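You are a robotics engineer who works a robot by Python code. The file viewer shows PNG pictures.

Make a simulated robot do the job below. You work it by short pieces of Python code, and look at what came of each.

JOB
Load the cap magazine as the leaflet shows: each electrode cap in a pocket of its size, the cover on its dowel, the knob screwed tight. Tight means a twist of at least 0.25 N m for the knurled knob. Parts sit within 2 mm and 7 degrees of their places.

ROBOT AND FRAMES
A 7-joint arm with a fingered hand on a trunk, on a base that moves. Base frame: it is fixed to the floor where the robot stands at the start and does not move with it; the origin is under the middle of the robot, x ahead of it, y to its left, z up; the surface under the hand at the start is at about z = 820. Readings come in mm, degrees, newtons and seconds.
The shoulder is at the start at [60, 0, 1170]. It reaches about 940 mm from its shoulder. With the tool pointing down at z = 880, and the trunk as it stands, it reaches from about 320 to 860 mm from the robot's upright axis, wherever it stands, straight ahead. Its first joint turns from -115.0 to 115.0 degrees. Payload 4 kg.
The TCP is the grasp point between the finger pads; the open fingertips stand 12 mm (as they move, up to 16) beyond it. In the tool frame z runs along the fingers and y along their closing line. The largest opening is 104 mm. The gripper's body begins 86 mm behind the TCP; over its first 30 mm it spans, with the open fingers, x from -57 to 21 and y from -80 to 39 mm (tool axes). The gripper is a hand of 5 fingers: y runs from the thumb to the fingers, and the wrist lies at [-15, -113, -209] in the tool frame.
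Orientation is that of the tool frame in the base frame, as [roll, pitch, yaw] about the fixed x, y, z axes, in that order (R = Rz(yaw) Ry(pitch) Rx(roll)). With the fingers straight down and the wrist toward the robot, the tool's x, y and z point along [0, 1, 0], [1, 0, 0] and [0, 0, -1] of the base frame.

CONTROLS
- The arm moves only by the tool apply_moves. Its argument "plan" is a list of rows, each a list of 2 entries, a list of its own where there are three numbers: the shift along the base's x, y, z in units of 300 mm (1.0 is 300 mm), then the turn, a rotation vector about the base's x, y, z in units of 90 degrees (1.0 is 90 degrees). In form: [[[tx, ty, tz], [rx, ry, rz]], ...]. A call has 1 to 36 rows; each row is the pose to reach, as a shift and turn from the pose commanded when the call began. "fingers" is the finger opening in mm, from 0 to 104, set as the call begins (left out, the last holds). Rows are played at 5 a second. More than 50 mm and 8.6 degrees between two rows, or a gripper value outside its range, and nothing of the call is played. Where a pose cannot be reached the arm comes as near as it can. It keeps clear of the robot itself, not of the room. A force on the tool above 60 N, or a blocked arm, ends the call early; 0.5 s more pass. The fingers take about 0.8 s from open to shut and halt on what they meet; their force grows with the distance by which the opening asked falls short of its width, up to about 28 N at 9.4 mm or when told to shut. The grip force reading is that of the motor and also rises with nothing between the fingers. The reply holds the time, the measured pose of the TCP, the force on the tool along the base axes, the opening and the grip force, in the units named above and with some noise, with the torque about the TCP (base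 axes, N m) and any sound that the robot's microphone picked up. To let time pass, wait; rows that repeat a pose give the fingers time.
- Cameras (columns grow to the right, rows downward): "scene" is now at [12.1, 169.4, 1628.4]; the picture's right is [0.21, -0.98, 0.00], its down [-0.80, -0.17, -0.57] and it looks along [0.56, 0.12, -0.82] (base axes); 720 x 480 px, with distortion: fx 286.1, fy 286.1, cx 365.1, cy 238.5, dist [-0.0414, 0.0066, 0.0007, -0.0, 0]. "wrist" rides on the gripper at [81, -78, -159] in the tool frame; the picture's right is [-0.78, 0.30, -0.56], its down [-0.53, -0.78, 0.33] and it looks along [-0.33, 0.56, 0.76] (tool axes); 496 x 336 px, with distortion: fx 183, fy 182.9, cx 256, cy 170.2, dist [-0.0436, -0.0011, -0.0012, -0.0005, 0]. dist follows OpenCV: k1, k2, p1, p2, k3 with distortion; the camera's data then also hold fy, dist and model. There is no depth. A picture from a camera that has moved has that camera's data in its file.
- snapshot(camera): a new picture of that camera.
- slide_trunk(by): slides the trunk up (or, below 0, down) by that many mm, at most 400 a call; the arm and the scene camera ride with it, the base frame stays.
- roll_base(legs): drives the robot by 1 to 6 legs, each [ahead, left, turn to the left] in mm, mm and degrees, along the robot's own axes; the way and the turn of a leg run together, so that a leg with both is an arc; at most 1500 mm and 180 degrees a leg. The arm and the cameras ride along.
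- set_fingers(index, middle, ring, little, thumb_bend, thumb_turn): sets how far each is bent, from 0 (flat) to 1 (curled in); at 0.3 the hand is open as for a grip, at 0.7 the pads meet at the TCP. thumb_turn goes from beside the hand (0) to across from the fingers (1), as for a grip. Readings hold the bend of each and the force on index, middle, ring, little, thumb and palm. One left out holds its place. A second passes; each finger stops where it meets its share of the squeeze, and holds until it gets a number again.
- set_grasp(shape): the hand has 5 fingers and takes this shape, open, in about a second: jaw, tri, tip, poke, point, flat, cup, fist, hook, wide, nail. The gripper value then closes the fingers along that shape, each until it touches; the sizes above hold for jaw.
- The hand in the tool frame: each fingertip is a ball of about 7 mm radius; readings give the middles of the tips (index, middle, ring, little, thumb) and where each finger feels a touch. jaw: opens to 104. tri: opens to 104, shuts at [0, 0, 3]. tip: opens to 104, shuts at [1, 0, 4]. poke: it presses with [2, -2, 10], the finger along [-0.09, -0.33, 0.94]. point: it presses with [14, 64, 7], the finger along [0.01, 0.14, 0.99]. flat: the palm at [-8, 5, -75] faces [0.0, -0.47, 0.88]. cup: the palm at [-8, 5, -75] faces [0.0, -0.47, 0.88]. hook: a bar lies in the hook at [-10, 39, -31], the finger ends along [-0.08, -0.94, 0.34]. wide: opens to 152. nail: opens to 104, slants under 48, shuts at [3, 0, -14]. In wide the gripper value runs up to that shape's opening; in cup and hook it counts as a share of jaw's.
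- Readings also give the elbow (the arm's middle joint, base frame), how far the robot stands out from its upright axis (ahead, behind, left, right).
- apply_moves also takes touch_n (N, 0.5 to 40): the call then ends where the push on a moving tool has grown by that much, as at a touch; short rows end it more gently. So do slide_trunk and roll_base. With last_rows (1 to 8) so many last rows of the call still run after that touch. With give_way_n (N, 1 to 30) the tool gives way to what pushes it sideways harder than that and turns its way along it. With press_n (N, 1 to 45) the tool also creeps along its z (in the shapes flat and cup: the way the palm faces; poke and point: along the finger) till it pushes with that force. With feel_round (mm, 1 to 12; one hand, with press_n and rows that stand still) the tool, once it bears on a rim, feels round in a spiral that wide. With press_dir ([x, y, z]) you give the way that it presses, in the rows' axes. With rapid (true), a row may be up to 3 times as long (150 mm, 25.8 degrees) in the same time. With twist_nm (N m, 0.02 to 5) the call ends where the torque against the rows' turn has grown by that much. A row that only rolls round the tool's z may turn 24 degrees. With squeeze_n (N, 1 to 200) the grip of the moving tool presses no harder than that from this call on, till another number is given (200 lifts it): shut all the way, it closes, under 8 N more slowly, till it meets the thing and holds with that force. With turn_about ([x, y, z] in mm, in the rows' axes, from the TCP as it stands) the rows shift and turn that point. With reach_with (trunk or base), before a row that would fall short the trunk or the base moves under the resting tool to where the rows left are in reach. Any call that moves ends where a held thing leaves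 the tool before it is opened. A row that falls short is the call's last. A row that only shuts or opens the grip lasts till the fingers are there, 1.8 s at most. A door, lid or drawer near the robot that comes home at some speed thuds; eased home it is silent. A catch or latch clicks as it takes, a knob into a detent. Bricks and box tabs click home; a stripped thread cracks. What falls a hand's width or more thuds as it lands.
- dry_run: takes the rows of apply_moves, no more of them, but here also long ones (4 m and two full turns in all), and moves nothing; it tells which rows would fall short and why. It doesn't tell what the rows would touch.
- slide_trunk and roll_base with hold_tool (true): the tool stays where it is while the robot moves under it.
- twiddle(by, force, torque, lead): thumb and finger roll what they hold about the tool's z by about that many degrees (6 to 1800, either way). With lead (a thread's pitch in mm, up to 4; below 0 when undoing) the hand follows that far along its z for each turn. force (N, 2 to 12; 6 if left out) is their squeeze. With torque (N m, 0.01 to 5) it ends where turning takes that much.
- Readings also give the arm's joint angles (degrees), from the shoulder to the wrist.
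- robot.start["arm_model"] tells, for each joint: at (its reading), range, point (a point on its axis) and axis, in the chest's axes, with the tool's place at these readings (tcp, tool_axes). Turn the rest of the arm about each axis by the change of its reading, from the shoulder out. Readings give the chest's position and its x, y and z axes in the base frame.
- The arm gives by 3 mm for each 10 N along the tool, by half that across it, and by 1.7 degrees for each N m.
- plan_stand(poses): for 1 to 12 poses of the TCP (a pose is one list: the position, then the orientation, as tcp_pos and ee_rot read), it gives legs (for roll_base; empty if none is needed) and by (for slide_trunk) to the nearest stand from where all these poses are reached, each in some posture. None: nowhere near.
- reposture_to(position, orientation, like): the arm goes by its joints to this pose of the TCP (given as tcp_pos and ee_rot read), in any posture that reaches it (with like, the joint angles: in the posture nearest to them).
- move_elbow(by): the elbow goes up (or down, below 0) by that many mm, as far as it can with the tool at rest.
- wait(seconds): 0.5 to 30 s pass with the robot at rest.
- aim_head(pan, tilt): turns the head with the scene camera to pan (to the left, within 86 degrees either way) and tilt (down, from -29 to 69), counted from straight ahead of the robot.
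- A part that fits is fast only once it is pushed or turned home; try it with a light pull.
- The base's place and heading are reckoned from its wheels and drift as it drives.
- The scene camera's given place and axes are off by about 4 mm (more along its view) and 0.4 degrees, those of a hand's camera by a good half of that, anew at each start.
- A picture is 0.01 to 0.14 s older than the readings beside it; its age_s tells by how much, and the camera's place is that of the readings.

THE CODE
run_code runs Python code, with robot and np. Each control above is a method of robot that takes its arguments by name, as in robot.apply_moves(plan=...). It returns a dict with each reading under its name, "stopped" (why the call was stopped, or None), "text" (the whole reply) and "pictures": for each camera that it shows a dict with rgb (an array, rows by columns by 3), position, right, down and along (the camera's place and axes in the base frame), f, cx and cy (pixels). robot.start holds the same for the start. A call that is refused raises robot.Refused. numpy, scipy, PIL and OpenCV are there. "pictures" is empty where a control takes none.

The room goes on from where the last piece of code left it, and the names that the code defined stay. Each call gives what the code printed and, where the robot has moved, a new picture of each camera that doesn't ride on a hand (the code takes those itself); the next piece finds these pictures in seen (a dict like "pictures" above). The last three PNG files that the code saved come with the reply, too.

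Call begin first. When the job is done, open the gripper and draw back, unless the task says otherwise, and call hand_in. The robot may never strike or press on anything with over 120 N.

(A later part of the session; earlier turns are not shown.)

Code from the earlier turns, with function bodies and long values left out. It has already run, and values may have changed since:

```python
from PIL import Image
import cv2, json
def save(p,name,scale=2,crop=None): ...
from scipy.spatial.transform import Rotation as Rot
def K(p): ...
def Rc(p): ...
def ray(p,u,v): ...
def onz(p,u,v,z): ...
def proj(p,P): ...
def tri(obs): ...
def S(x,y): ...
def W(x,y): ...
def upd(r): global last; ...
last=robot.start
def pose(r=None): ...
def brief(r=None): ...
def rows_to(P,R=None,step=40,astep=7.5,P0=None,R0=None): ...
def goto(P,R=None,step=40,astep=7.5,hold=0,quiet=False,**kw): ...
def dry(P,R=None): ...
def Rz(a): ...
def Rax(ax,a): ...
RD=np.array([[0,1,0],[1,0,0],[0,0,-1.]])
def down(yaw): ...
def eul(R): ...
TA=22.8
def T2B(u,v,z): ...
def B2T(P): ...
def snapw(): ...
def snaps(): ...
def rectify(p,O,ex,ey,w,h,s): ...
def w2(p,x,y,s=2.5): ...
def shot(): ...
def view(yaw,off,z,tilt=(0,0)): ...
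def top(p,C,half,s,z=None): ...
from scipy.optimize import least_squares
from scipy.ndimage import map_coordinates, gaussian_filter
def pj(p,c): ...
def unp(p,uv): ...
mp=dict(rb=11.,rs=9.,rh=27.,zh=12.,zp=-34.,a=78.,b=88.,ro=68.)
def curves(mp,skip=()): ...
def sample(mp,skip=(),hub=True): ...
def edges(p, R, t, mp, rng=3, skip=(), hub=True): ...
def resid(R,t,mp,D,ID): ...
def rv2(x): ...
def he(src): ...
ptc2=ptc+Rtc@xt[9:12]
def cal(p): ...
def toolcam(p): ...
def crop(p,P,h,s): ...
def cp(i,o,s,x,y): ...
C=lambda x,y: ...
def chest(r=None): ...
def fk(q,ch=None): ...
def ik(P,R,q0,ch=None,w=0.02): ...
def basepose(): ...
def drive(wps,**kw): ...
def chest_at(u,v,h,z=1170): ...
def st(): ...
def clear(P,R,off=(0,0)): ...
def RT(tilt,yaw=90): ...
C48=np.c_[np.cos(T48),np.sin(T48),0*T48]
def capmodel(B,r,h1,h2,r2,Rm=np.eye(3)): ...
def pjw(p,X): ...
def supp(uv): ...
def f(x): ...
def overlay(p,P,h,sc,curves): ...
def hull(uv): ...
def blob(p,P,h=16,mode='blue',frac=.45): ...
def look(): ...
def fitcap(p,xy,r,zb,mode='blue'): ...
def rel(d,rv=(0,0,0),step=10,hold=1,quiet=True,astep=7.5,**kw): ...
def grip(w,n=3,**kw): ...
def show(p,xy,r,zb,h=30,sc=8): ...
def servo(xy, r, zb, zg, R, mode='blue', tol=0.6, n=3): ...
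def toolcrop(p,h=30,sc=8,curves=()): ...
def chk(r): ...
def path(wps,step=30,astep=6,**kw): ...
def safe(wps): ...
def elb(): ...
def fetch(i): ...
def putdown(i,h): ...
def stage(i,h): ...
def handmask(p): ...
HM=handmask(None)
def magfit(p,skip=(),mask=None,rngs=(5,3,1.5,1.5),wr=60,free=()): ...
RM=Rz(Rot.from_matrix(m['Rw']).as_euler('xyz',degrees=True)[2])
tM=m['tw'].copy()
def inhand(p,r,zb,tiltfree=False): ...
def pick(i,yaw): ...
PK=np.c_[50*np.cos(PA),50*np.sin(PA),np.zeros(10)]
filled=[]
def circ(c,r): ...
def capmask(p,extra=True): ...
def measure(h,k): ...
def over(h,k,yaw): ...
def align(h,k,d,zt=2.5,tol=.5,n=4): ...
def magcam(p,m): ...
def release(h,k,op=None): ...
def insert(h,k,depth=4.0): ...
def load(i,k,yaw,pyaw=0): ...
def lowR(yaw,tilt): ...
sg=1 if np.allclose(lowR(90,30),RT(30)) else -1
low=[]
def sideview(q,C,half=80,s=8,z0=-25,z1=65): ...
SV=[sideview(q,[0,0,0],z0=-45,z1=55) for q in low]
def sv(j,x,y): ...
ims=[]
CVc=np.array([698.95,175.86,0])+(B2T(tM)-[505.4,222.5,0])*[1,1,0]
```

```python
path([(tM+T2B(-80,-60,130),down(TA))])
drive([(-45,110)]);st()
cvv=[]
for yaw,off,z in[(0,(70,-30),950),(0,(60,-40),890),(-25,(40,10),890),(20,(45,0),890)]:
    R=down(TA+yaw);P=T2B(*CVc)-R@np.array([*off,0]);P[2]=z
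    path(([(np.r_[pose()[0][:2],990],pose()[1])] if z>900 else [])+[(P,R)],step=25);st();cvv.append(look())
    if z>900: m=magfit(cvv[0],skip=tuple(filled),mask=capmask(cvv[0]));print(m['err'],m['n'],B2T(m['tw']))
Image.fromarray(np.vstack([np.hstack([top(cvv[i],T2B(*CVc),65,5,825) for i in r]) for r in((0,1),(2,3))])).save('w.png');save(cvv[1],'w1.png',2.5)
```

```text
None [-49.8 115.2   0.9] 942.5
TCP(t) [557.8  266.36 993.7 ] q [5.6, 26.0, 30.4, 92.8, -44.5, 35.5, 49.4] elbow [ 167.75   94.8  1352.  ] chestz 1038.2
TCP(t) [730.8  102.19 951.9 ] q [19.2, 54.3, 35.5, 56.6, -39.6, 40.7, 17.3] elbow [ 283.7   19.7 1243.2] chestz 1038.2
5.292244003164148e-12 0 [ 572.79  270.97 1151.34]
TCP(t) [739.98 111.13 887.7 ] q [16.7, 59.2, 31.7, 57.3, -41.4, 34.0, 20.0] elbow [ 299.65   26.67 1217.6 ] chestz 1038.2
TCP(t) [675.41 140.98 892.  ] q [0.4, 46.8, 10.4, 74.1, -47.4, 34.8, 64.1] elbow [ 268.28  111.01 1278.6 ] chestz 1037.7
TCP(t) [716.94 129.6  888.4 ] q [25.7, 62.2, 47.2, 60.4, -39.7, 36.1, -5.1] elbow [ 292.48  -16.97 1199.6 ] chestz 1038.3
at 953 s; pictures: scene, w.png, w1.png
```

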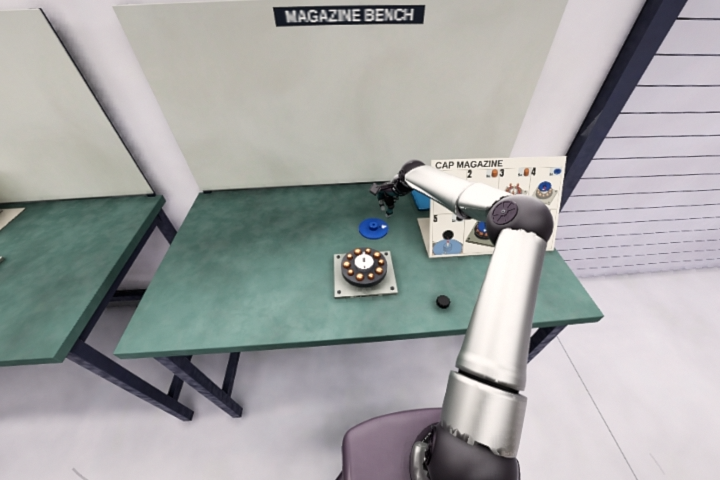

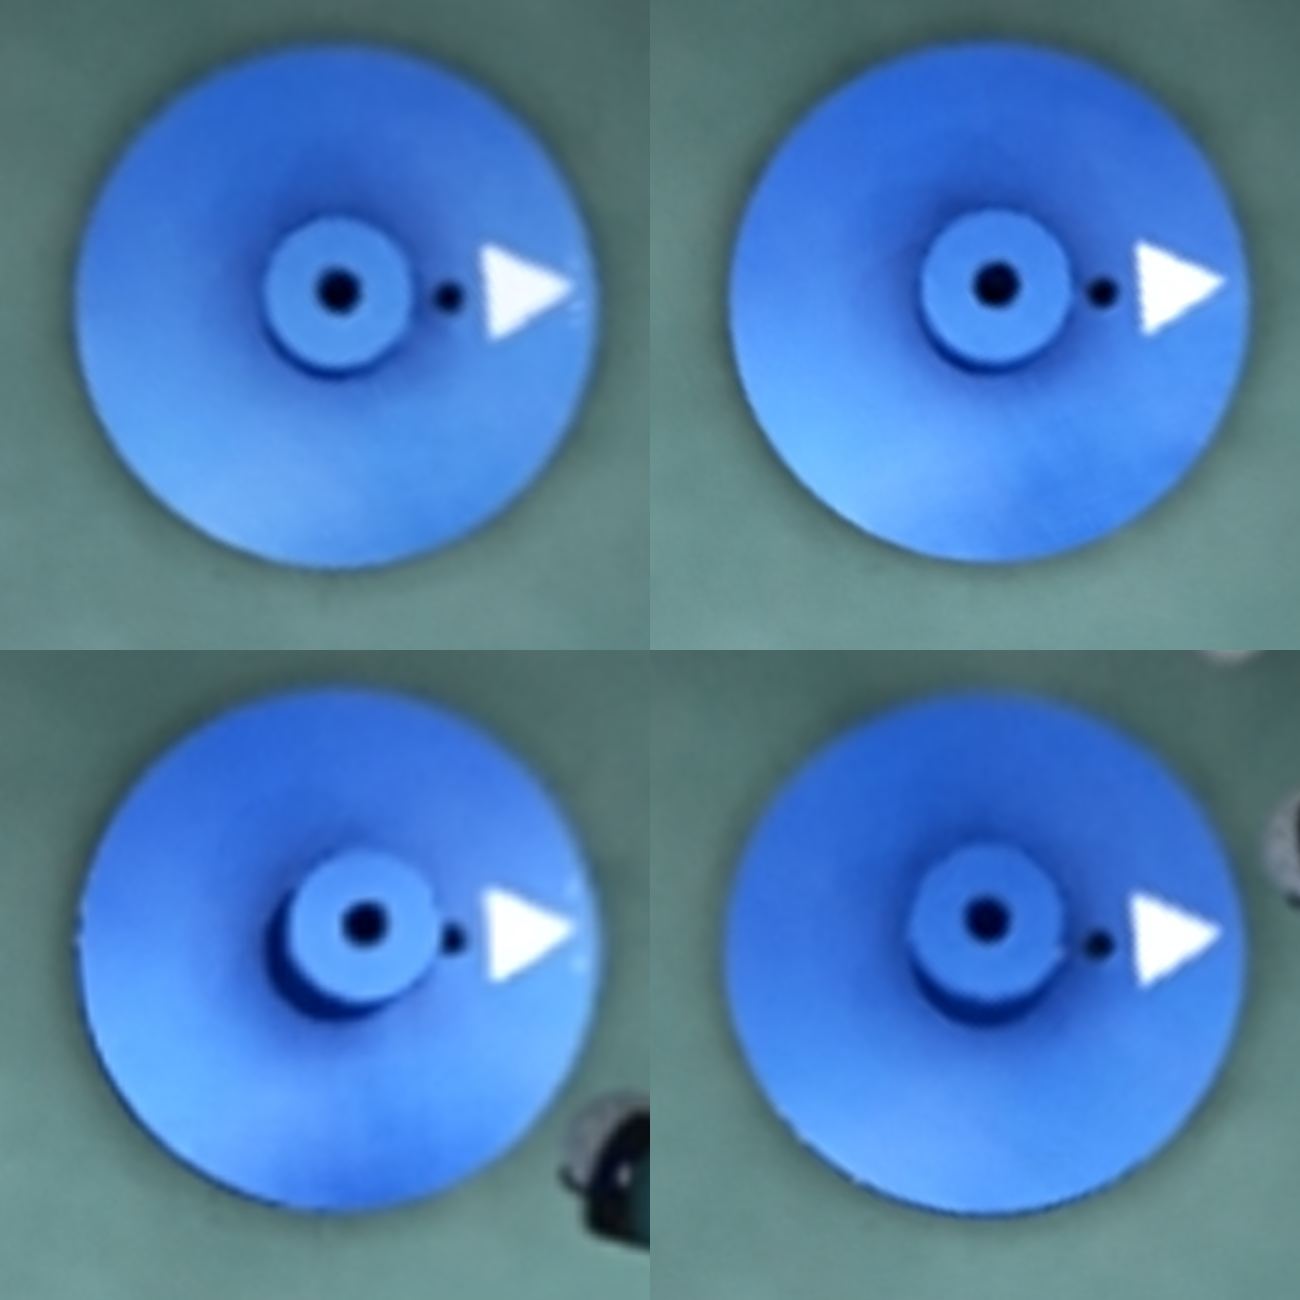

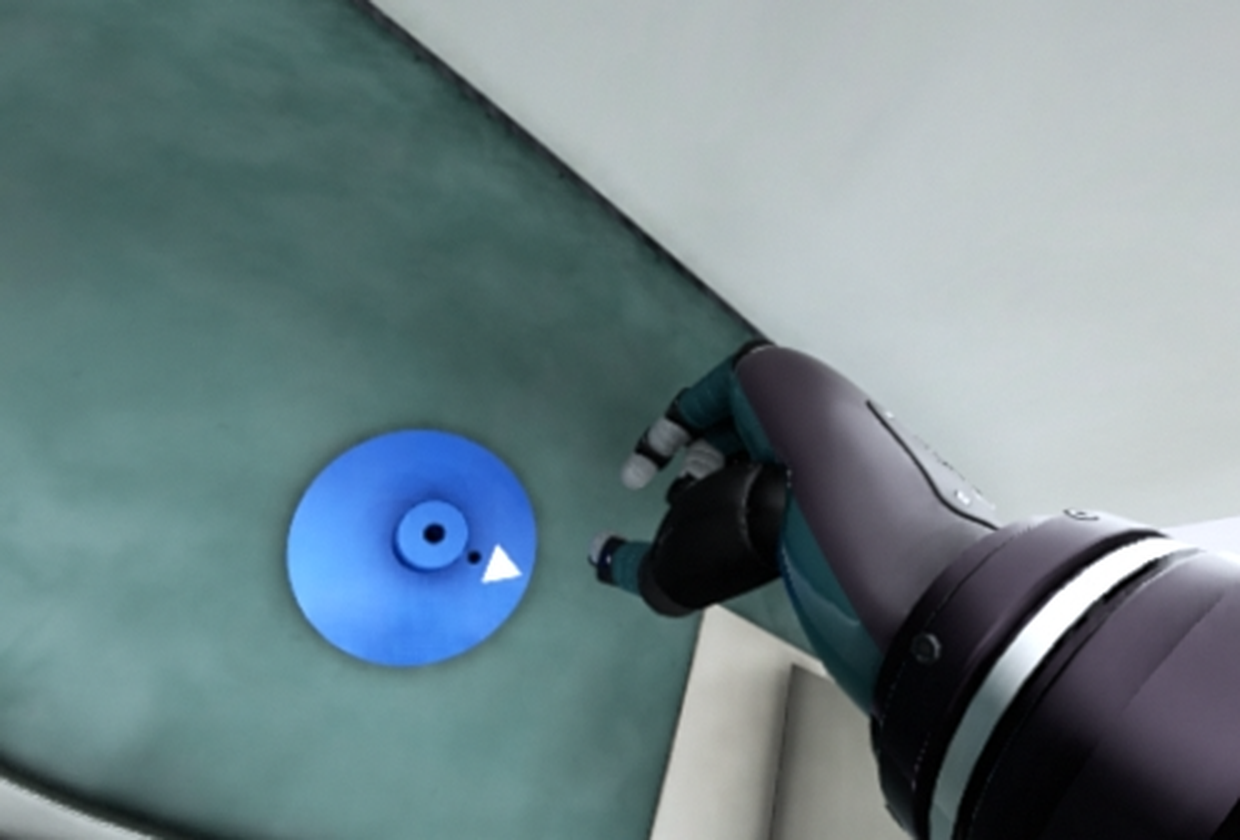

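```python
def circ_edges(p,C,Rm,r,img,sign,n=48,rng=2.5,thr=10,mask=None):
    t=np.linspace(0,2*np.pi,n,endpoint=False);N=np.c_[np.cos(t),np.sin(t),0*t]@Rm.T;T=np.c_[-np.sin(t),np.cos(t),0*t]@Rm.T;P=C+N*r
    uv=pjw(p,P);tv=pjw(p,P+.1*T)-uv;nv=pjw(p,P+.1*N)-uv;nn=np.c_[tv[:,1],-tv[:,0]];nn/=np.linalg.norm(nn,axis=1)[:,None];nn*=np.sign((nn*nv).sum(1))[:,None]
    s=np.arange(-rng-.5,rng+.51,.1);q=uv[:,None]+s[None,:,None]*nn[:,None];pr=map_coordinates(img,[q[...,1],q[...,0]],order=3,mode='nearest')
    d=(pr[:,10:]-pr[:,:-10])*sign;i=d.argmax(1);e=uv+s[5:-5][i][:,None]*nn;ok=(i>0)&(i<d.shape[1]-1)&(d.max(1)>thr)
    if mask is not None: ok&=mask[e[:,1].round().astype(int).clip(0,335),e[:,0].round().astype(int).clip(0,495)]==0
    return e[ok],N[ok]
def plane_pts(p,e,C,Rm):
    d=unp(p,e)@Rc(p).T;n=Rm[:,2];X=p['position']+d*(((C-p['position'])@n)/(d@n))[:,None];return (X-C)@Rm
def darkc(p,P,h=5):
    u,v=pjw(p,np.array([P]))[0];b=p['rgb'][...,2].astype(float)
    for it in range(3):
        yy,xx=np.mgrid[-h:h+.01:.25,-h:h+.01:.25];g=map_coordinates(b,[v+yy,u+xx],order=3);rr=np.hypot(xx,yy);bg=np.median(g[(rr>h-1)&(rr<h)]);w=np.clip((bg*.75-g)/(bg*.3),0,1)*(rr<h)
        u+=(w*xx).sum()/w.sum();v+=(w*yy).sum()/w.sum()
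    return np.array([u,v]),w.sum()/16
c0=T2B(CVc[0]+4.2,CVc[1]-2.5,0)
hs=[darkc(p,c0+[0,0,840],6) for p in cvv];X,e=tri([(p,*h_[0]) for p,h_ in zip(cvv,hs)]);print('hole',B2T(X),e,[h_[1] for h_ in hs]);HC=X
ds=[darkc(p,c0+T2B(1.5,-23,825),4) for p in cvv];X,e=tri([(p,*h_[0]) for p,h_ in zip(cvv,ds)]);print('dow',B2T(X),e)
I3=np.eye(3)
for p,h_,d_ in zip(cvv,hs,ds):
    img=p['rgb'].astype(float);C=np.r_[HC[:2],824.5]
    e,N=circ_edges(p,C,I3,52,img[...,2]-img[...,0],-1,96,mask=HM);X=plane_pts(p,e,C,I3)
    s=least_squares(lambda x:np.hypot(X[:,0]-x[0],X[:,1]-x[1])-x[2],[0,0,52],loss='cauchy',f_scale=.3);Cd=C+[*s.x[:2],0]
    dh=onz(p,*d_[0],824.5)-Cd
    dr=ray(p,*h_[0]);tt=((Cd-p['position'])[:2]@dr[:2])/(dr[:2]@dr[:2]);zt=p['position'][2]+tt*dr[2]
    e2,N=circ_edges(p,np.r_[Cd[:2],zt],I3,4.5,img[...,2],+1,24,rng=1.5);X2=plane_pts(p,e2,np.r_[Cd[:2],zt],I3)
    e3,N=circ_edges(p,Cd+dh,I3,3,img[...,2],+1,24,rng=1.5);X3=plane_pts(p,e3,Cd+dh,I3)
    e4,N=circ_edges(p,np.r_[Cd[:2],zt],I3,14,img[...,2],-1,48,rng=1.5);X4=plane_pts(p,e4,np.r_[Cd[:2],zt],I3)
    print(B2T(Cd),'R',s.x[2].round(2),'dowel r',np.linalg.norm(dh).round(2),'ang',(np.degrees(np.arctan2(dh[1],dh[0]))-TA).round(2),'ztop',zt.round(1),'hole r',np.hypot(*X2[:,:2].T).mean().round(2),'dow r',np.hypot(*X3[:,:2].T).mean().round(2),'boss',np.median(np.hypot(*X4[:,:2].T)).round(2))
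```

```text
hole [705.13 170.09 842.23] [array([ 0.3, -0.3]), array([-0.5,  0. ]), array([0.1, 0.5]), array([ 0.3, -0. ])] [np.float64(30.72063012083782), np.float64(50.055453322053474), np.float64(29.95385030494451), np.float64(32.67608556309631)]
dow [706.6  147.81 827.61] [array([ 0.3, -0.3]), array([-0.5,  0.2]), array([-0.1,  0.5]), array([ 0.5, -0.2])]
[704.79 170.05 824.5 ] R 52.19 dowel r 22.53 ang -85.35 ztop 840.9 hole r 3.93 dow r 2.67 boss 13.88
[705.73 169.4  824.5 ] R 52.0 dowel r 22.67 ang -85.09 ztop 840.5 hole r 4.11 dow r 2.78 boss 14.0
[706.19 169.55 824.5 ] R 52.24 dowel r 23.24 ang -84.85 ztop 840.6 hole r 4.1 dow r 2.54 boss 13.88
[705.29 170.27 824.5 ] R 52.09 dowel r 22.67 ang -85.13 ztop 841.1 hole r 4.05 dow r 2.64 boss 14.0
at 953 s; pictures: none, as the robot has not moved
```

```python
CC=T2B(705.5,169.8,0);CANG=-85.1
rel([0,0,20]);upd(robot.set_grasp(shape='tri'))
for w in(44,28,22,44):
    r=grip(w,n=3);tips=[r['fingertips']]
    for k in range(4): tips.append(upd(rel([0,0,1 if k%2 else -1]))['fingertips'])
    print(w,np.mean(tips,0).round(1).tolist())
p=look();save(p,'w.png',2.5)
```

```text
44 [[9.7, 28.6, 3.4], [-8.6, 29.0, 4.2], [-24.7, -7.5, -54.5], [-36.6, -8.1, -61.4], [-0.1, -30.2, 3.0]]
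28 [[9.2, 21.3, 4.6], [-9.3, 20.7, 4.2], [-24.7, -7.5, -54.5], [-35.8, -8.0, -62.1], [0.7, -22.2, 2.6]]
22 [[9.6, 18.3, 4.1], [-8.6, 18.2, 3.9], [-24.7, -7.5, -54.5], [-35.8, -8.0, -62.1], [0.0, -19.0, 3.3]]
44 [[9.9, 28.7, 4.1], [-9.5, 29.4, 4.3], [-24.7, -7.5, -54.5], [-35.8, -8.0, -62.1], [-0.5, -29.4, 3.2]]
at 971 s; pictures: scene, w.png
```

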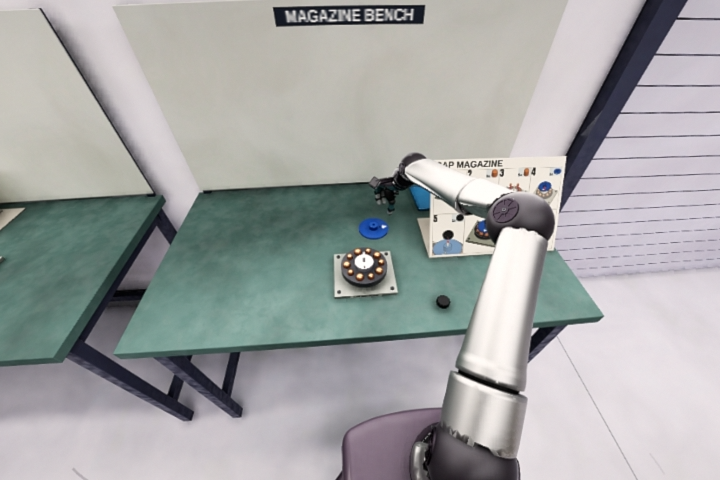

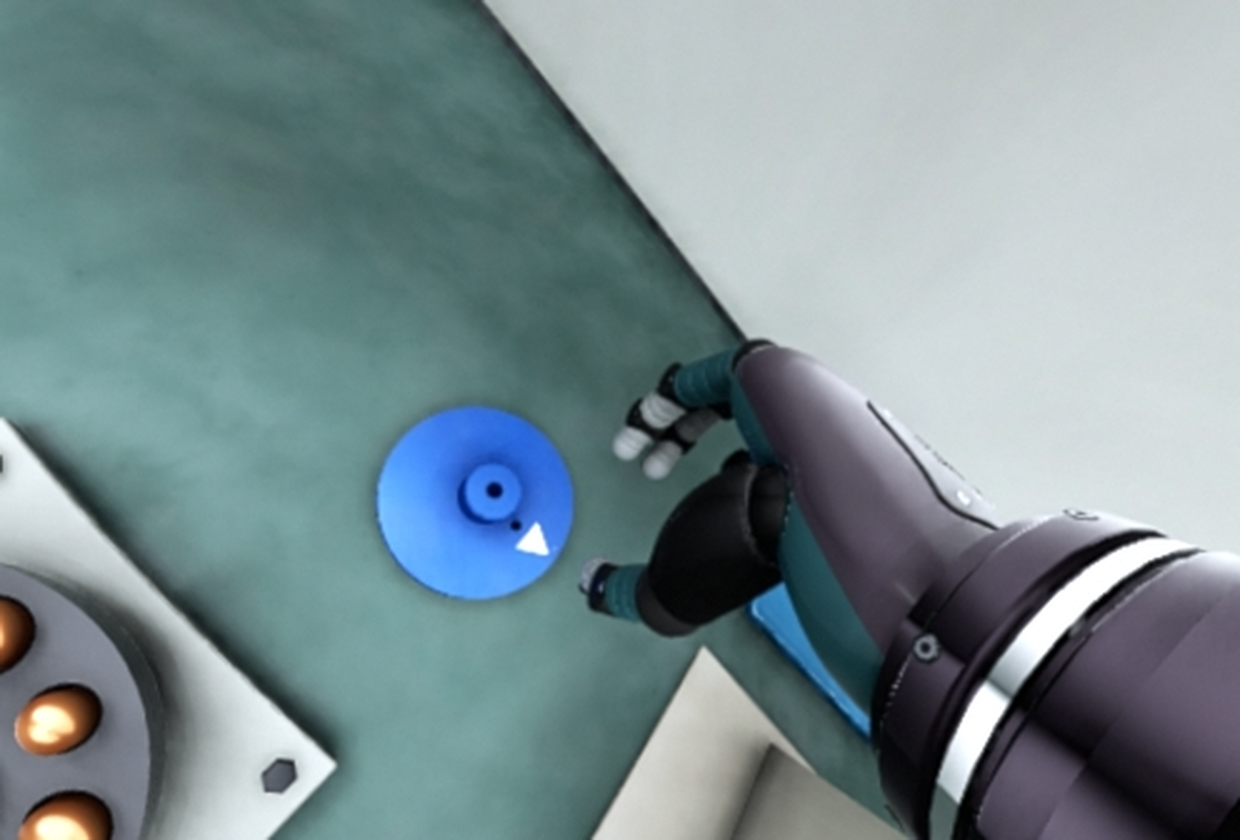

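```python
def covfit(p,C,Rm=I3,free_z=False,tilt=False,mask=None,wz=1.,wt=.3):
    # C: centre of the disc's top face, in the frame of camera dict p; Rm third column is the cover's up
    img=p['rgb'].astype(float);mask=HM2 if mask is None else mask;C0=C.copy();R0=Rm.copy()
    for rng in(4,2,1.5):
        e,N=circ_edges(p,C,Rm,52.05,img[...,2]-img[...,0]*.9,-1,120,rng=rng,thr=20,mask=mask)
        hu,ar=darkc(p,C+Rm[:,2]*16.3,5)
        def f(x):
            Cn=C+np.r_[x[:2],x[2] if free_z else 0];Rn=rv2(np.r_[np.radians(x[3:5]),0]*tilt)@Rm
            X=plane_pts(p,e,Cn,Rn)
            return np.r_[np.hypot(X[:,0],X[:,1])-52.05,3*(pjw(p,np.array([Cn+Rn[:,2]*16.3]))[0]-hu),wz*(Cn[2]-C0[2]),wt*Rot.from_matrix(Rn@R0.T).as_rotvec(degrees=True)[:2],1e-3*x]
        s=least_squares(f,np.zeros(5),loss='cauchy',f_scale=.4);x=s.x;C=C+np.r_[x[:2],x[2] if free_z else 0];Rm=rv2(np.r_[np.radians(x[3:5]),0]*tilt)@Rm
    return C,Rm,np.median(abs(s.fun[:len(e)])),len(e),s.fun[len(e):len(e)+2]/3
HM2=HM.copy();cv2.fillPoly(HM2,[(np.array([(680,350),(600,420),(590,470),(680,500)])/2.5).astype('i4')],1)
Rp=down(TA+28);BP=np.array([.2,1.,0])
path([(np.r_[CC[:2],880]-Rp@BP,Rp)],step=15);path([(np.r_[CC[:2],862]-Rp@BP,Rp)],step=10);st()
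def covservo(z):
    p=look();C,Rm,e,n,hr=covfit(p,np.r_[CC[:2],824.5]);d=np.r_[C[:2],z]-(p['Pt']+p['Rt']@BP);rv=Rot.from_matrix(Rp@p['Rt'].T).as_rotvec(degrees=True);print(B2T(C),'d',Rp.T@d,round(e,2),n,hr,rv);return p,C,d,rv
p,C,d,rv=covservo(860);chk(rel(d+[0,0,-19],rv,step=5,touch_n=3))
p,C,d,rv=covservo(840.5)
if np.abs(d).max()>.7: rel(d*.7);p,C,d,rv=covservo(840.5)
pC0=p;C0=C
Image.fromarray(overlay(p,C,70,7,[(pjw(p,circ(C,52.05)),(255,255,0)),(pjw(p,circ(C+[0,0,16.3],14)),(255,255,0))])).save('w.png')
```

```text
TCP(t) [705.07 167.68 862.1 ] q [24.8, 64.9, 50.1, 62.2, -40.1, 35.2, -11.2] elbow [ 300.02  -17.1  1185.9 ] chestz 1036.1
[705.84 168.54 824.5 ] d [0.64 0.   2.73] 0.1 69 [0.08 0.01] [ 0.32 -0.12 -0.32]
[705.69 168.89 824.5 ] d [-0.3   0.91  1.37] 0.11 65 [-0.29  0.03] [-0.16 -0.05  0.15]
[705.79 169.37 824.5 ] d [-0.76 -1.04 -0.83] 0.09 66 [ 0.18 -0.03] [-0.18 -0.02  0.2 ]
at 977 s; pictures: scene, w.png
```

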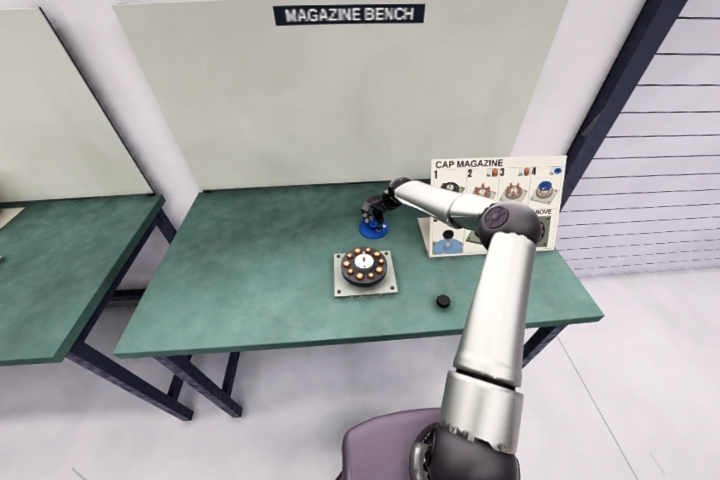

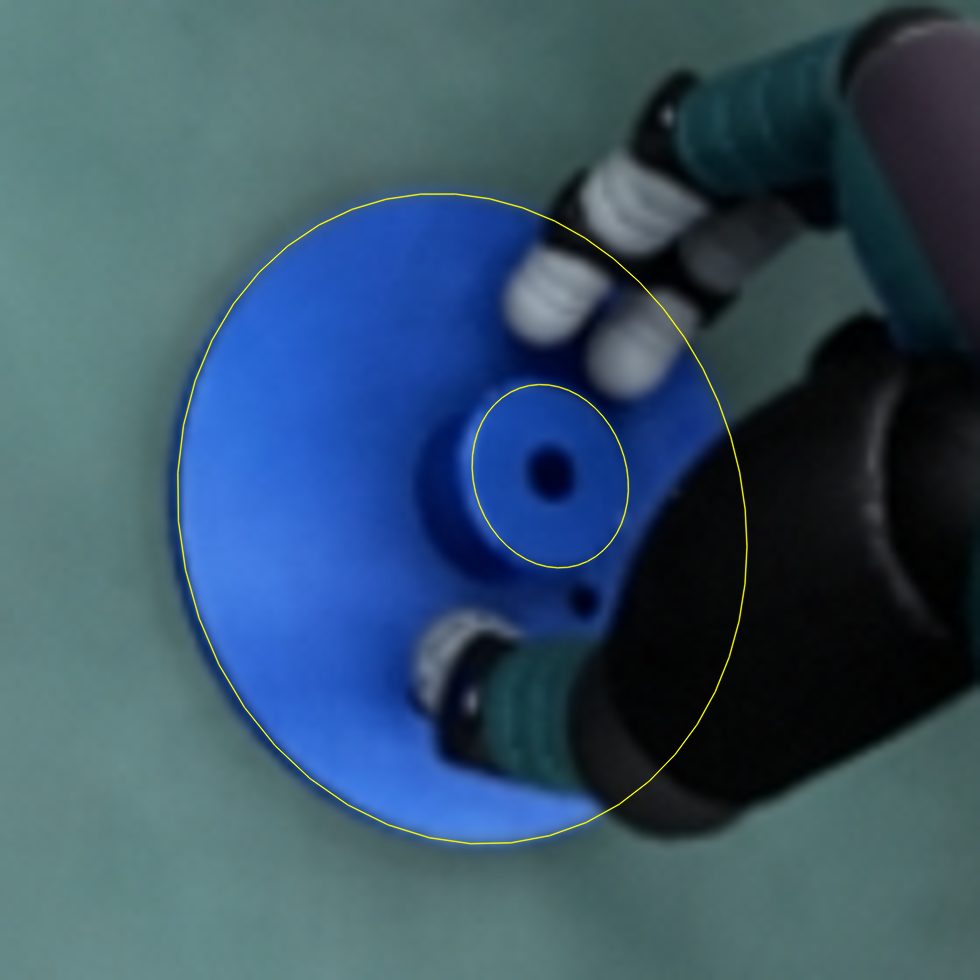

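```python
rel(Rp@np.array([-.4,-.5,-.4]))
p0_=look();C,_,_,_,_=covfit(p0_,C0);Ct0=p0_['Rt'].T@(C-p0_['Pt']);print('before',Ct0)
r=grip(0,n=4,squeeze_n=12);brief();print(r['touch'],r['fingertips'])
p1_=look();chk(rel([0,0,30],step=5));p2_=look();brief()
RUP=np.diag([1,-1,-1.])
ims=[]
for p in(p0_,p1_,p2_):
    q=toolcam(p);C,Rm,e,n,hr=covfit(q,Ct0.copy(),RUP,free_z=True,tilt=True);a=np.radians(CANG-28);Dp=C+23*np.array([np.sin(a),np.cos(a),0])
    du,ar=darkc(q,Dp,3.5);dh=plane_pts(q,np.array([du]),C,Rm)[0]@Rm.T
    print(C,np.degrees(Rm[:2,2]),round(e,2),n,hr,'dowel',np.linalg.norm(dh),np.degrees(np.arctan2(dh[0],dh[1])),ar)
    ims.append(overlay(q,Ct0,55,5,[(pjw(q,C+C48@Rm.T*52.05),(255,255,0)),(pjw(q,Dp+C48*3),(255,255,0))]))
Image.fromarray(np.hstack(ims)).save('w.png')
```

```text
before [ 0.59  0.75 15.28]
t 980.9 stop None pos [584.3, 429.0, 840.3] rot [180.0, -0.2, 140.6] F [-0.7, -0.8, 0.2] T [0.02, -0.01, 0.0] w 22.2 gf 9.8 ff [3.9, 4.7, 0.0, 0.1, 8.3, 0.0]
[[8.0, 12.4, 3.9], [-6.0, 12.9, 4.1], None, None, [-0.2, -14.7, 2.9]] [[8.8, 17.3, 4.1], [-9.3, 16.8, 4.0], [-25.4, -5.9, -63.7], [-37.0, -6.2, -69.9], [0.4, -20.0, 3.1]]
t 984.0 stop None pos [584.2, 427.9, 870.7] rot [180.0, -0.2, 140.6] F [-0.1, -0.3, -0.9] T [0.01, 0.01, -0.01] w 21.5 gf 11.8 ff [5.1, 4.8, 0.0, 0.0, 9.8, 0.0]
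[ 0.49  0.89 15.64] [ 0.43 -0.06] 0.05 66 [ 0.06 -0.  ] dowel 22.51430653402114 -112.83783648130462 11.587651043022593
[ 0.89 -0.81 15.77] [ 0.06 -0.02] 0.02 67 [ 0.08 -0.04] dowel 31.614781898619682 -105.96146804500457 11.013372708070825
[ 0.97 -0.64 15.74] [ 1.73 -0.06] 0.08 66 [-0.17  0.01] dowel 31.034966337289116 -106.94115933327443 12.345063326815257
at 984 s; pictures: scene, w.png
```

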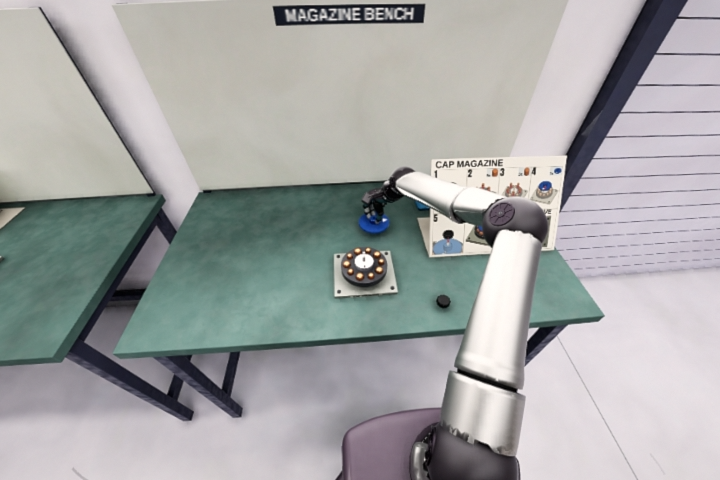

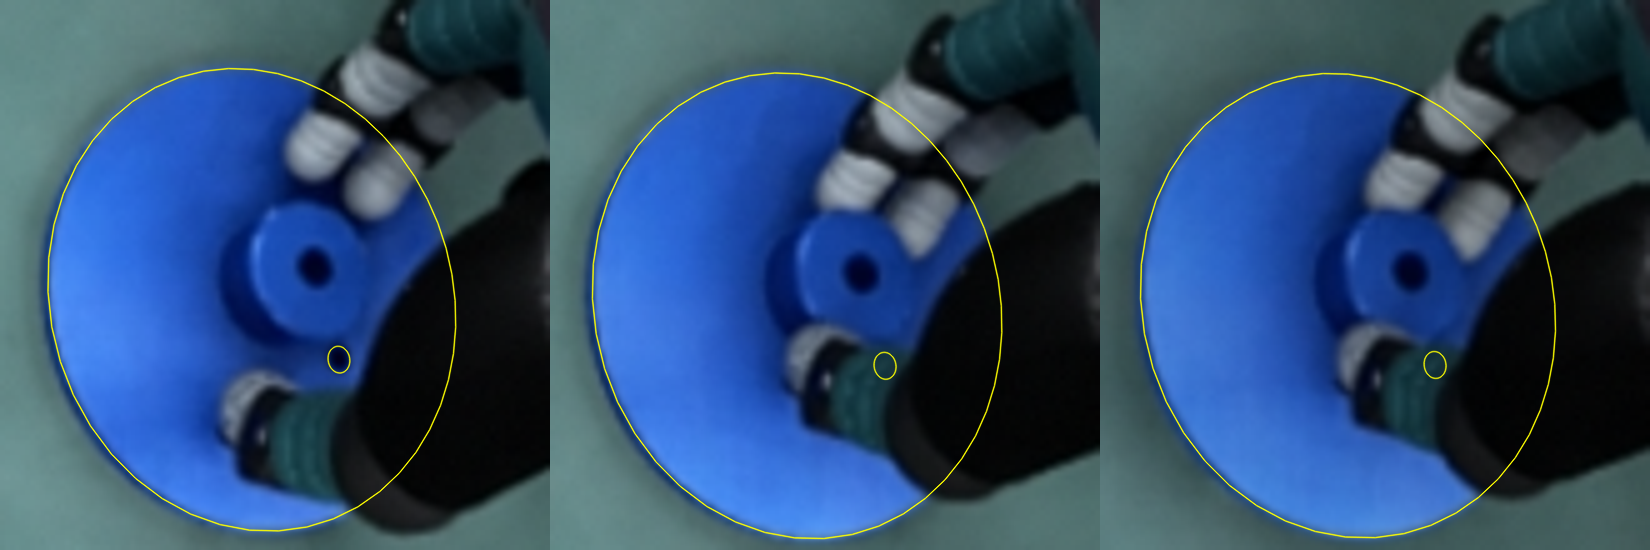

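```python
HANG=-112.8;YC=-180-HANG
Ct=np.array([.97,-.64,15.74]);Rmt=RUP.copy()
tM=tM+T2B(4.3,-2.4,0)
Rq=RM@Rz(YC)@RD
P0=pose()[0];path([(np.r_[P0[:2],975],Rp)],step=15)
path([(np.r_[tM[:2],975]+T2B(60,-40,0),down(TA-20)),(np.r_[tM[:2],975],Rq)],step=15,astep=5);st();brief()
def bluemask(p):
    img=p['rgb'].astype(float);b=((img[...,2]-img[...,0])>60).astype('u1');cop=((img[...,0]-img[...,2])>18).astype('u1')
    return np.maximum(HM2,cv2.dilate(np.maximum(b,cop),np.ones((7,7),'u1')))
def covmeas(rngs=(3,1.5,1.5)):
    global Ct,Rmt
    p=look();m=magfit(p,skip=tuple(range(10)),mask=bluemask(p),rngs=rngs);q=toolcam(p)
    Ct,Rmt,e,n,hr=covfit(q,np.r_[Ct[:2],15.7],Rmt,free_z=True,tilt=True,wt=.05)
    Bm=m['Pt']+m['Rt']@(Ct-Rmt[:,2]*4.5);up=m['Rt']@Rmt[:,2];yaw=np.degrees(np.arctan2(m['Rt'][1,1],m['Rt'][0,1]))
    print('  bottom',Bm,'tilt',np.degrees(up[:2]),'yaw',round(yaw,2),'| Ct',Ct,np.degrees(Rmt[:2,2]),round(e,2),n,'| mag',round(m['err'],2),m['n'],B2T(m['tw']),round(Rot.from_matrix(m['Rw']).as_euler('xyz',degrees=True)[2],2))
    mq=magcam(p,m);pl=np.array([[80,90,mp['zp']],[-80,90,mp['zp']],[-80,-90,mp['zp']],[80,-90,mp['zp']],[80,90,mp['zp']]]);pl=np.vstack([np.linspace(pl[i],pl[i+1],10) for i in range(4)])
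    im=overlay(q,[0,0,30],110,4,[(pjw(q,Ct+C48@Rmt.T*52.05),(255,255,0)),(pjw(mq,pl),(255,0,0)),(pjw(mq,circ([0,0,0],68)),(255,0,0))])
    return Bm,up,yaw,im,m
Bm,up,yaw,im,m=covmeas((6,4,2,1.5));Image.fromarray(im).save('w.png')
```

```text
TCP(t) [509.42 217.05 975.  ] q [-14.0, 30.0, 14.6, 87.8, -47.1, 73.5, 113.0] elbow [ 180.28  152.23 1340.7 ] chestz 1039.2
t 991.0 stop None pos [385.5, 397.5, 975.0] rot [179.4, -0.1, 45.8] F [0.5, 0.4, -2.1] T [-0.04, 0.0, -0.03] w 23.1 gf 12.6 ff [6.2, 5.7, 0.0, 0.1, 10.5, 0.0]
  bottom [ 5.13 -1.81 88.02] tilt [-0.4   1.01] yaw -67.06 | Ct [ 1.04 -0.59 16.26] [-0.06 -0.79] 0.09 67 | mag 0.13 72 [506.8  218.51 864.86] 22.99
at 992 s; pictures: scene, w.png
```

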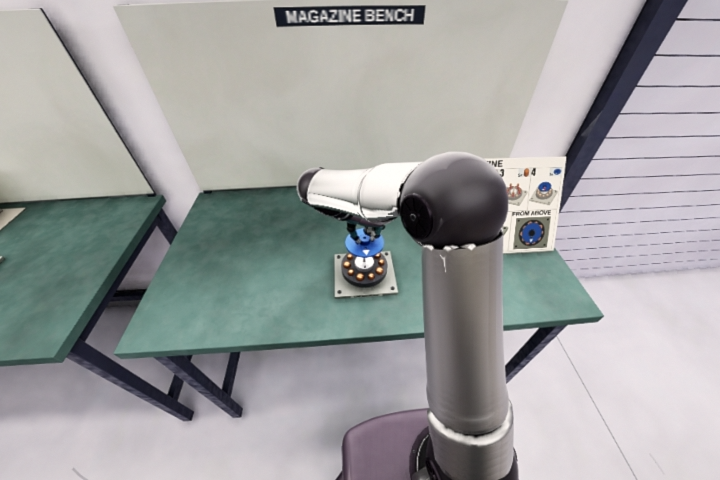

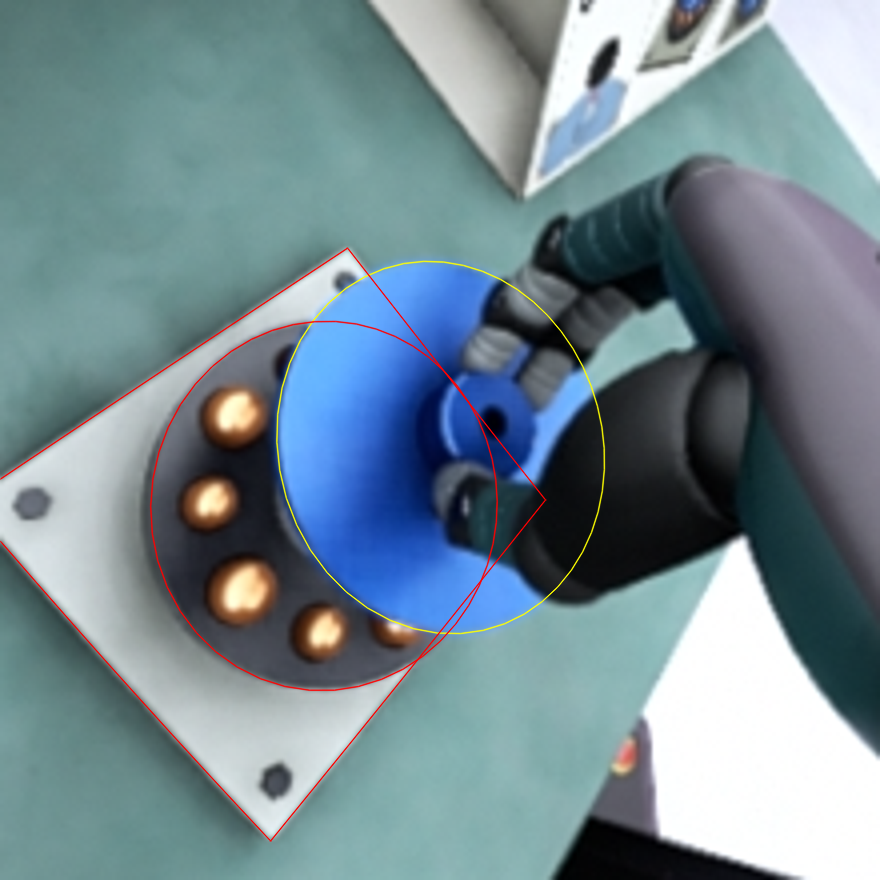

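```python
tM=m['tw'].copy();tM[2]=865.8
def covmove(Bm,up,yaw,z,g=1.,rot=True,**kw):
    rv=np.r_[np.degrees(np.cross(up,[0,0,1]))[:2],YC-yaw] if rot else np.zeros(3)
    d=np.r_[-Bm[:2]*g,z-Bm[2]]
    return rel(RM@d,RM@rv,turn_about=[0,0,-20.],hold=2,**kw)
covmove(Bm,up,yaw,60,step=6);Bm,up,yaw,im,m=covmeas()
covmove(Bm,up,yaw,54.5,g=.85,rot=np.degrees(np.linalg.norm(up[:2]))>.8,step=2);Bm,up,yaw,im,m=covmeas()
for k in range(3):
    if np.linalg.norm(Bm[:2])<.4: break
    covmove(Bm,up,yaw,54,g=.7,rot=False,step=2);Bm,up,yaw,im,m=covmeas()
Image.fromarray(im).save('w.png');brief()
```

```text
bottom [ 0.05  0.13 59.05] tilt [0.01 1.81] yaw -67.11 | Ct [ 1.41 -0.86 16.37] [ 0.6  -2.17] 0.11 67 | mag 0.13 75 [505.81 217.56 865.31] 22.98
  bottom [-1.1  -0.68 54.58] tilt [1.51 0.52] yaw -67.11 | Ct [ 0.77 -0.68 16.29] [ 2.27 -2.13] 0.1 67 | mag 0.11 76 [506.28 218.16 866.53] 22.95
  bottom [-0.12 -0.5  54.39] tilt [1.57 0.7 ] yaw -67.11 | Ct [ 0.76 -0.69 16.21] [ 2.31 -2.18] 0.09 67 | mag 0.11 76 [505.53 218.13 866.43] 22.94
  bottom [-0.38  0.16 53.92] tilt [1.46 0.6 ] yaw -67.1 | Ct [ 0.7  -0.64 16.35] [ 2.25 -2.16] 0.1 67 | mag 0.1 75 [506.23 217.81 866.19] 22.98
  bottom [-0.34 -0.   54.09] tilt [1.75 0.43] yaw -67.13 | Ct [ 0.52 -0.47 16.22] [ 2.35 -1.91] 0.12 67 | mag 0.11 76 [506.18 217.79 866.14] 23.0
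t 999.6 stop None pos [381.9, 397.7, 941.5] rot [-177.9, -0.7, 45.7] F [-0.2, 0.2, -1.2] T [0.0, 0.01, 0.0] w 22.9 gf 12.6 ff [5.7, 6.7, 0.0, 0.0, 10.9, 0.0]
at 1000 s; pictures: scene, w.png
```

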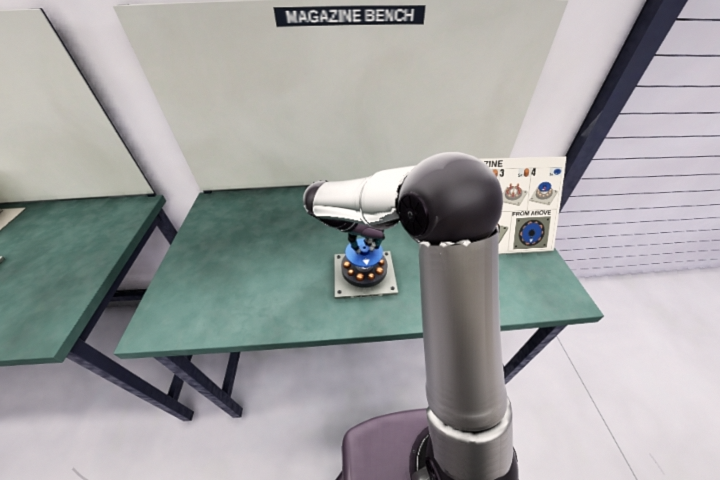

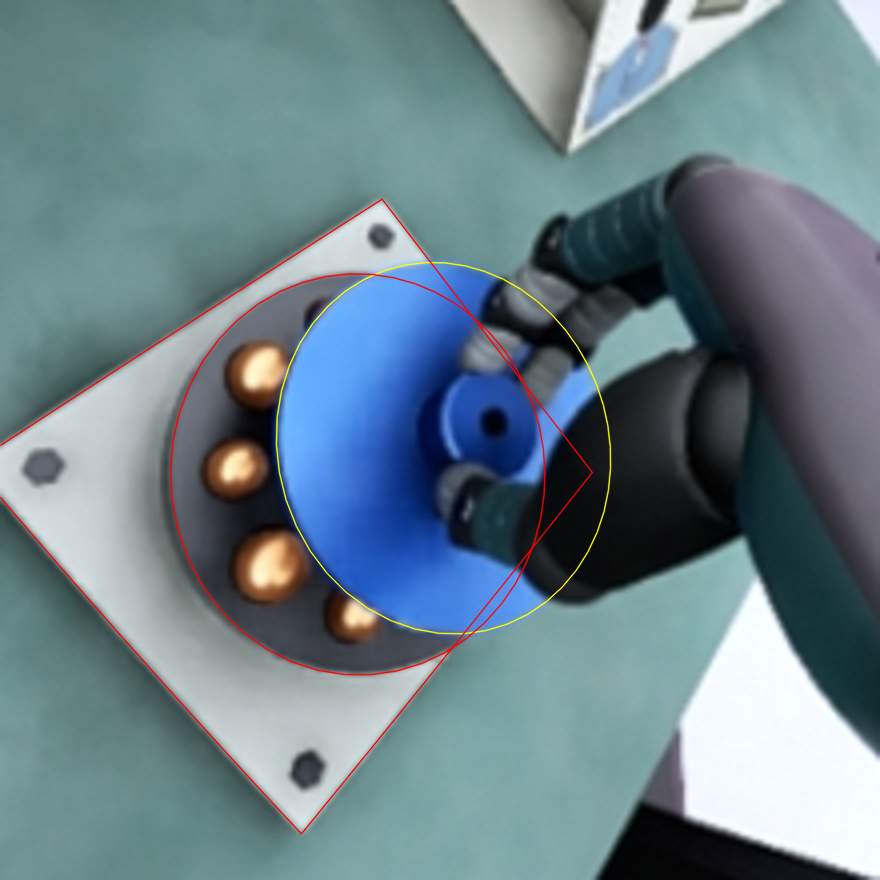

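```python
pn=look()
Cref=np.array([.89,-.81,15.77])
import matplotlib
```

```text
Traceback (most recent call last):
  File "code68", line 4, in <module>
    import matplotlib
ModuleNotFoundError: No module named 'matplotlib'
at 1000 s; pictures: scene
```

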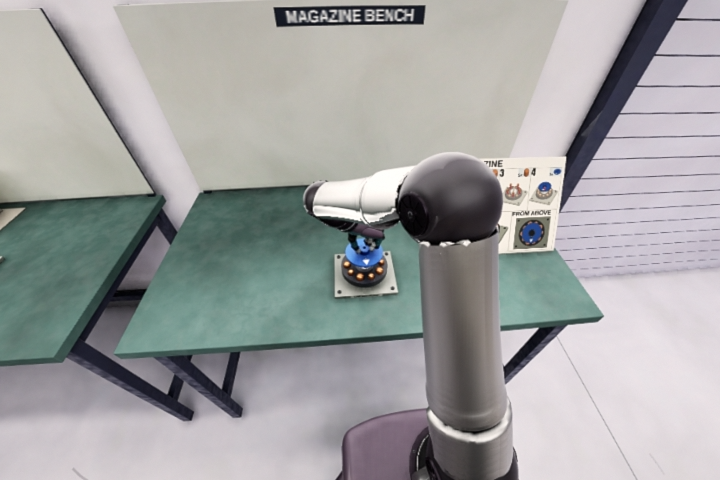

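```python
pn=look();Cref=np.array([.89,-.81,15.77])
def unroll(p,C,r0,r1):
    q=toolcam(p);a=np.radians(np.arange(-130,110,.2));rr=np.arange(r0,r1,.06)
    P=C+rr[:,None,None]*np.stack([np.cos(a),np.sin(a),0*a],-1)[None];uv=pjw(q,P).astype('f4')
    im=cv2.remap(p['rgb'],uv[...,0],uv[...,1],cv2.INTER_CUBIC);return im
ims=[]
for p in(p1_,p2_,pn):
    im=unroll(p,Cref,45,59);im[int(7.05/.06),::6]=(255,255,0);ims.append(im);ims.append(im[:4]*0)
    print(darkc(toolcam(p),Cref+[0,0,-16.3],5))
Image.fromarray(np.vstack(ims)).save('w.png')
Image.fromarray(np.hstack([toolcrop(p,30,8) for p in(p1_,p2_,pn)])).save('w1.png')
```

```text
(array([249.81, 202.39]), np.float64(30.751033715577226))
(array([249.7 , 201.96]), np.float64(31.91723142477724))
(array([249.84, 202.38]), np.float64(36.987459204831055))
at 1001 s; pictures: scene, w.png, w1.png
```

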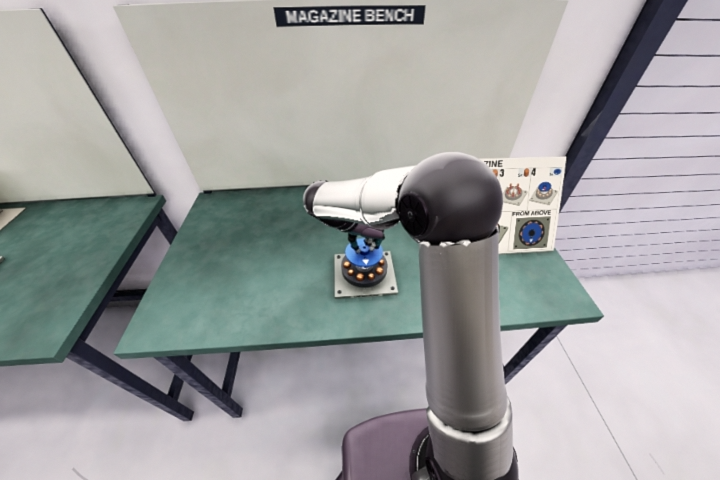

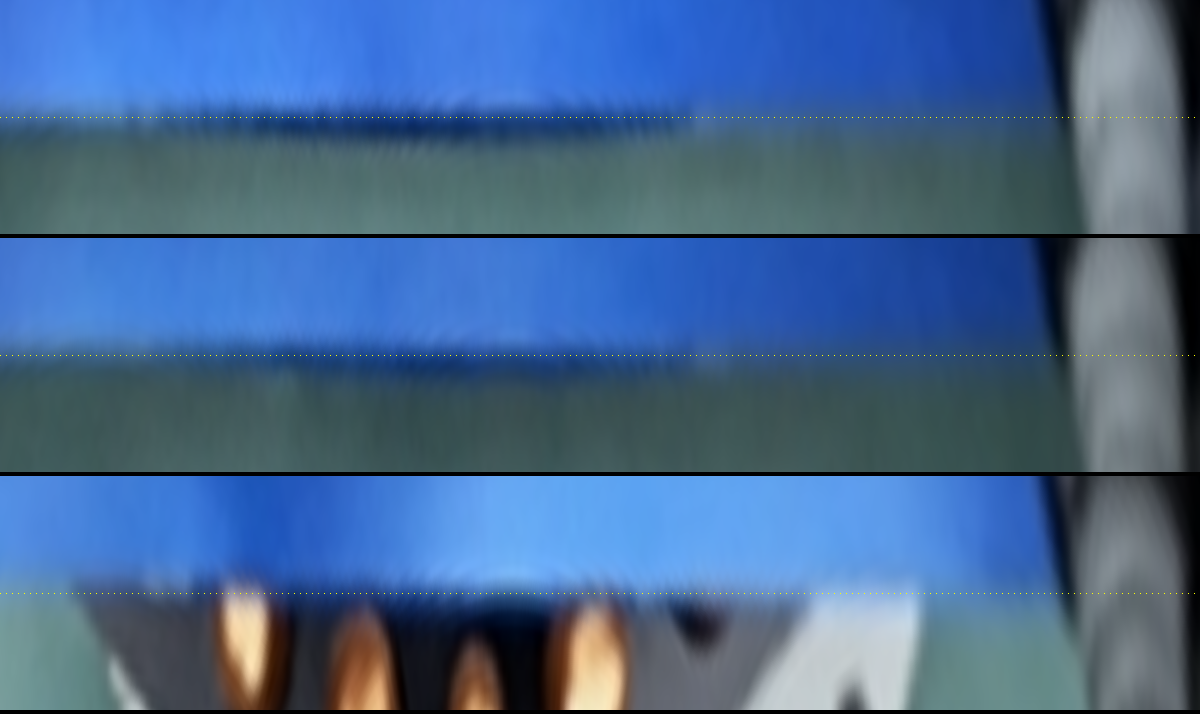

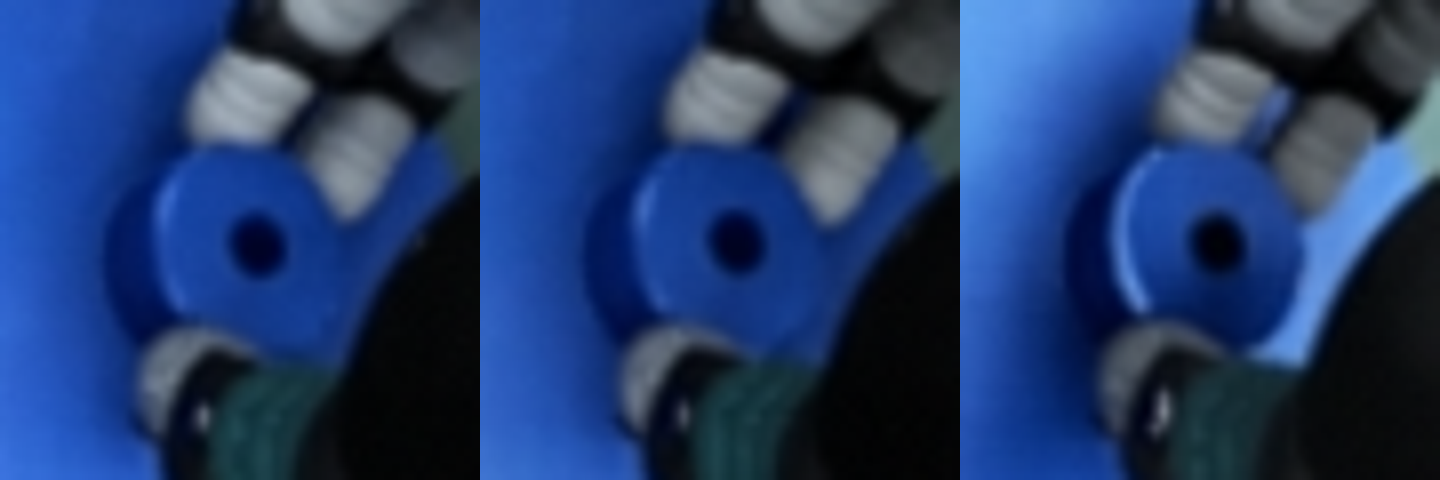

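```python
href=darkc(toolcam(p1_),Cref+[0,0,-16.3],5)[0]
def covmeas(rngs=(3,1.5,1.5)):
    p=look();m=magfit(p,skip=tuple(range(10)),mask=bluemask(p),rngs=rngs);q=toolcam(p)
    hu=darkc(q,Cref+[0,0,-16.3],5)[0]
    Bm=m['Pt']+m['Rt']@(Cref+[0,0,4.5]);up=-m['Rt'][:,2];yaw=np.degrees(np.arctan2(m['Rt'][1,1],m['Rt'][0,1]))
    Bk=RM.T@(p['Pt']+p['Rt']@(Cref+[0,0,4.5])-tM)
    print('  bottom',Bm,'kin',Bk,'tilt',np.degrees(up[:2]),'yaw',round(yaw,2),'hole shift',hu-href,'| mag',round(m['err'],2),m['n'],'F',last['contact_force'])
    im=overlay(q,[0,0,16],70,6,[(pjw(q,Cref+C48*52.05),(255,255,0))])
    return Bm,up,yaw,im,m
Bm,up,yaw,im,m=covmeas()
covmove(Bm,up,yaw,55,g=.85,step=2);Bm,up,yaw,im,m=covmeas()
for k in range(4):
    if np.linalg.norm(Bm[:2])<.4: break
    covmove(Bm,up,yaw,54,g=.7,rot=False,step=2);Bm,up,yaw,im,m=covmeas()
r=rel([0,0,-10],step=.6,touch_n=3);Bm,up,yaw,im,m=covmeas();Image.fromarray(im).save('w.png');brief()
```

```text
bottom [-0.05  0.57 54.55] kin [-0.85  0.07 54.9 ] tilt [ 0.29 -2.29] yaw -67.13 hole shift [ 0.   -0.01] | mag 0.11 75 F [-0.1, -0.6, -0.8]
  bottom [ 0.95  0.08 54.09] kin [-0.1  -0.41 53.81] tilt [-0.  -0.2] yaw -67.52 hole shift [-0.06 -0.22] | mag 0.11 75 F [0.2, -0.3, -2.4]
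  bottom [ 0.92  0.08 54.29] kin [-0.1  -0.4  53.86] tilt [-0.01 -0.22] yaw -67.52 hole shift [ 0.25 -0.09] | mag 0.11 75 F [0.3, 0.2, -1.4]
  bottom [ 0.03  0.16 53.88] kin [-0.95 -0.4  54.02] tilt [ 0.   -0.21] yaw -67.52 hole shift [ 0.19 -0.05] | mag 0.13 75 F [-0.7, 0.5, -0.4]
  bottom [-0.11  0.49 44.95] kin [-1.08 -0.77 44.32] tilt [-0.03 -0.23] yaw -67.53 hole shift [-0.16 -0.3 ] | mag 0.1 76 F [-0.2, 0.0, -1.6]
t 1009.9 stop None pos [382.0, 396.2, 930.7] rot [-180.0, -0.3, 45.3] F [-0.2, 0.0, -1.6] T [0.02, 0.0, 0.03] w 23.4 gf 11.8 ff [5.9, 6.0, 0.1, 0.0, 10.5, 0.0]
at 1010 s; pictures: scene, w.png
```

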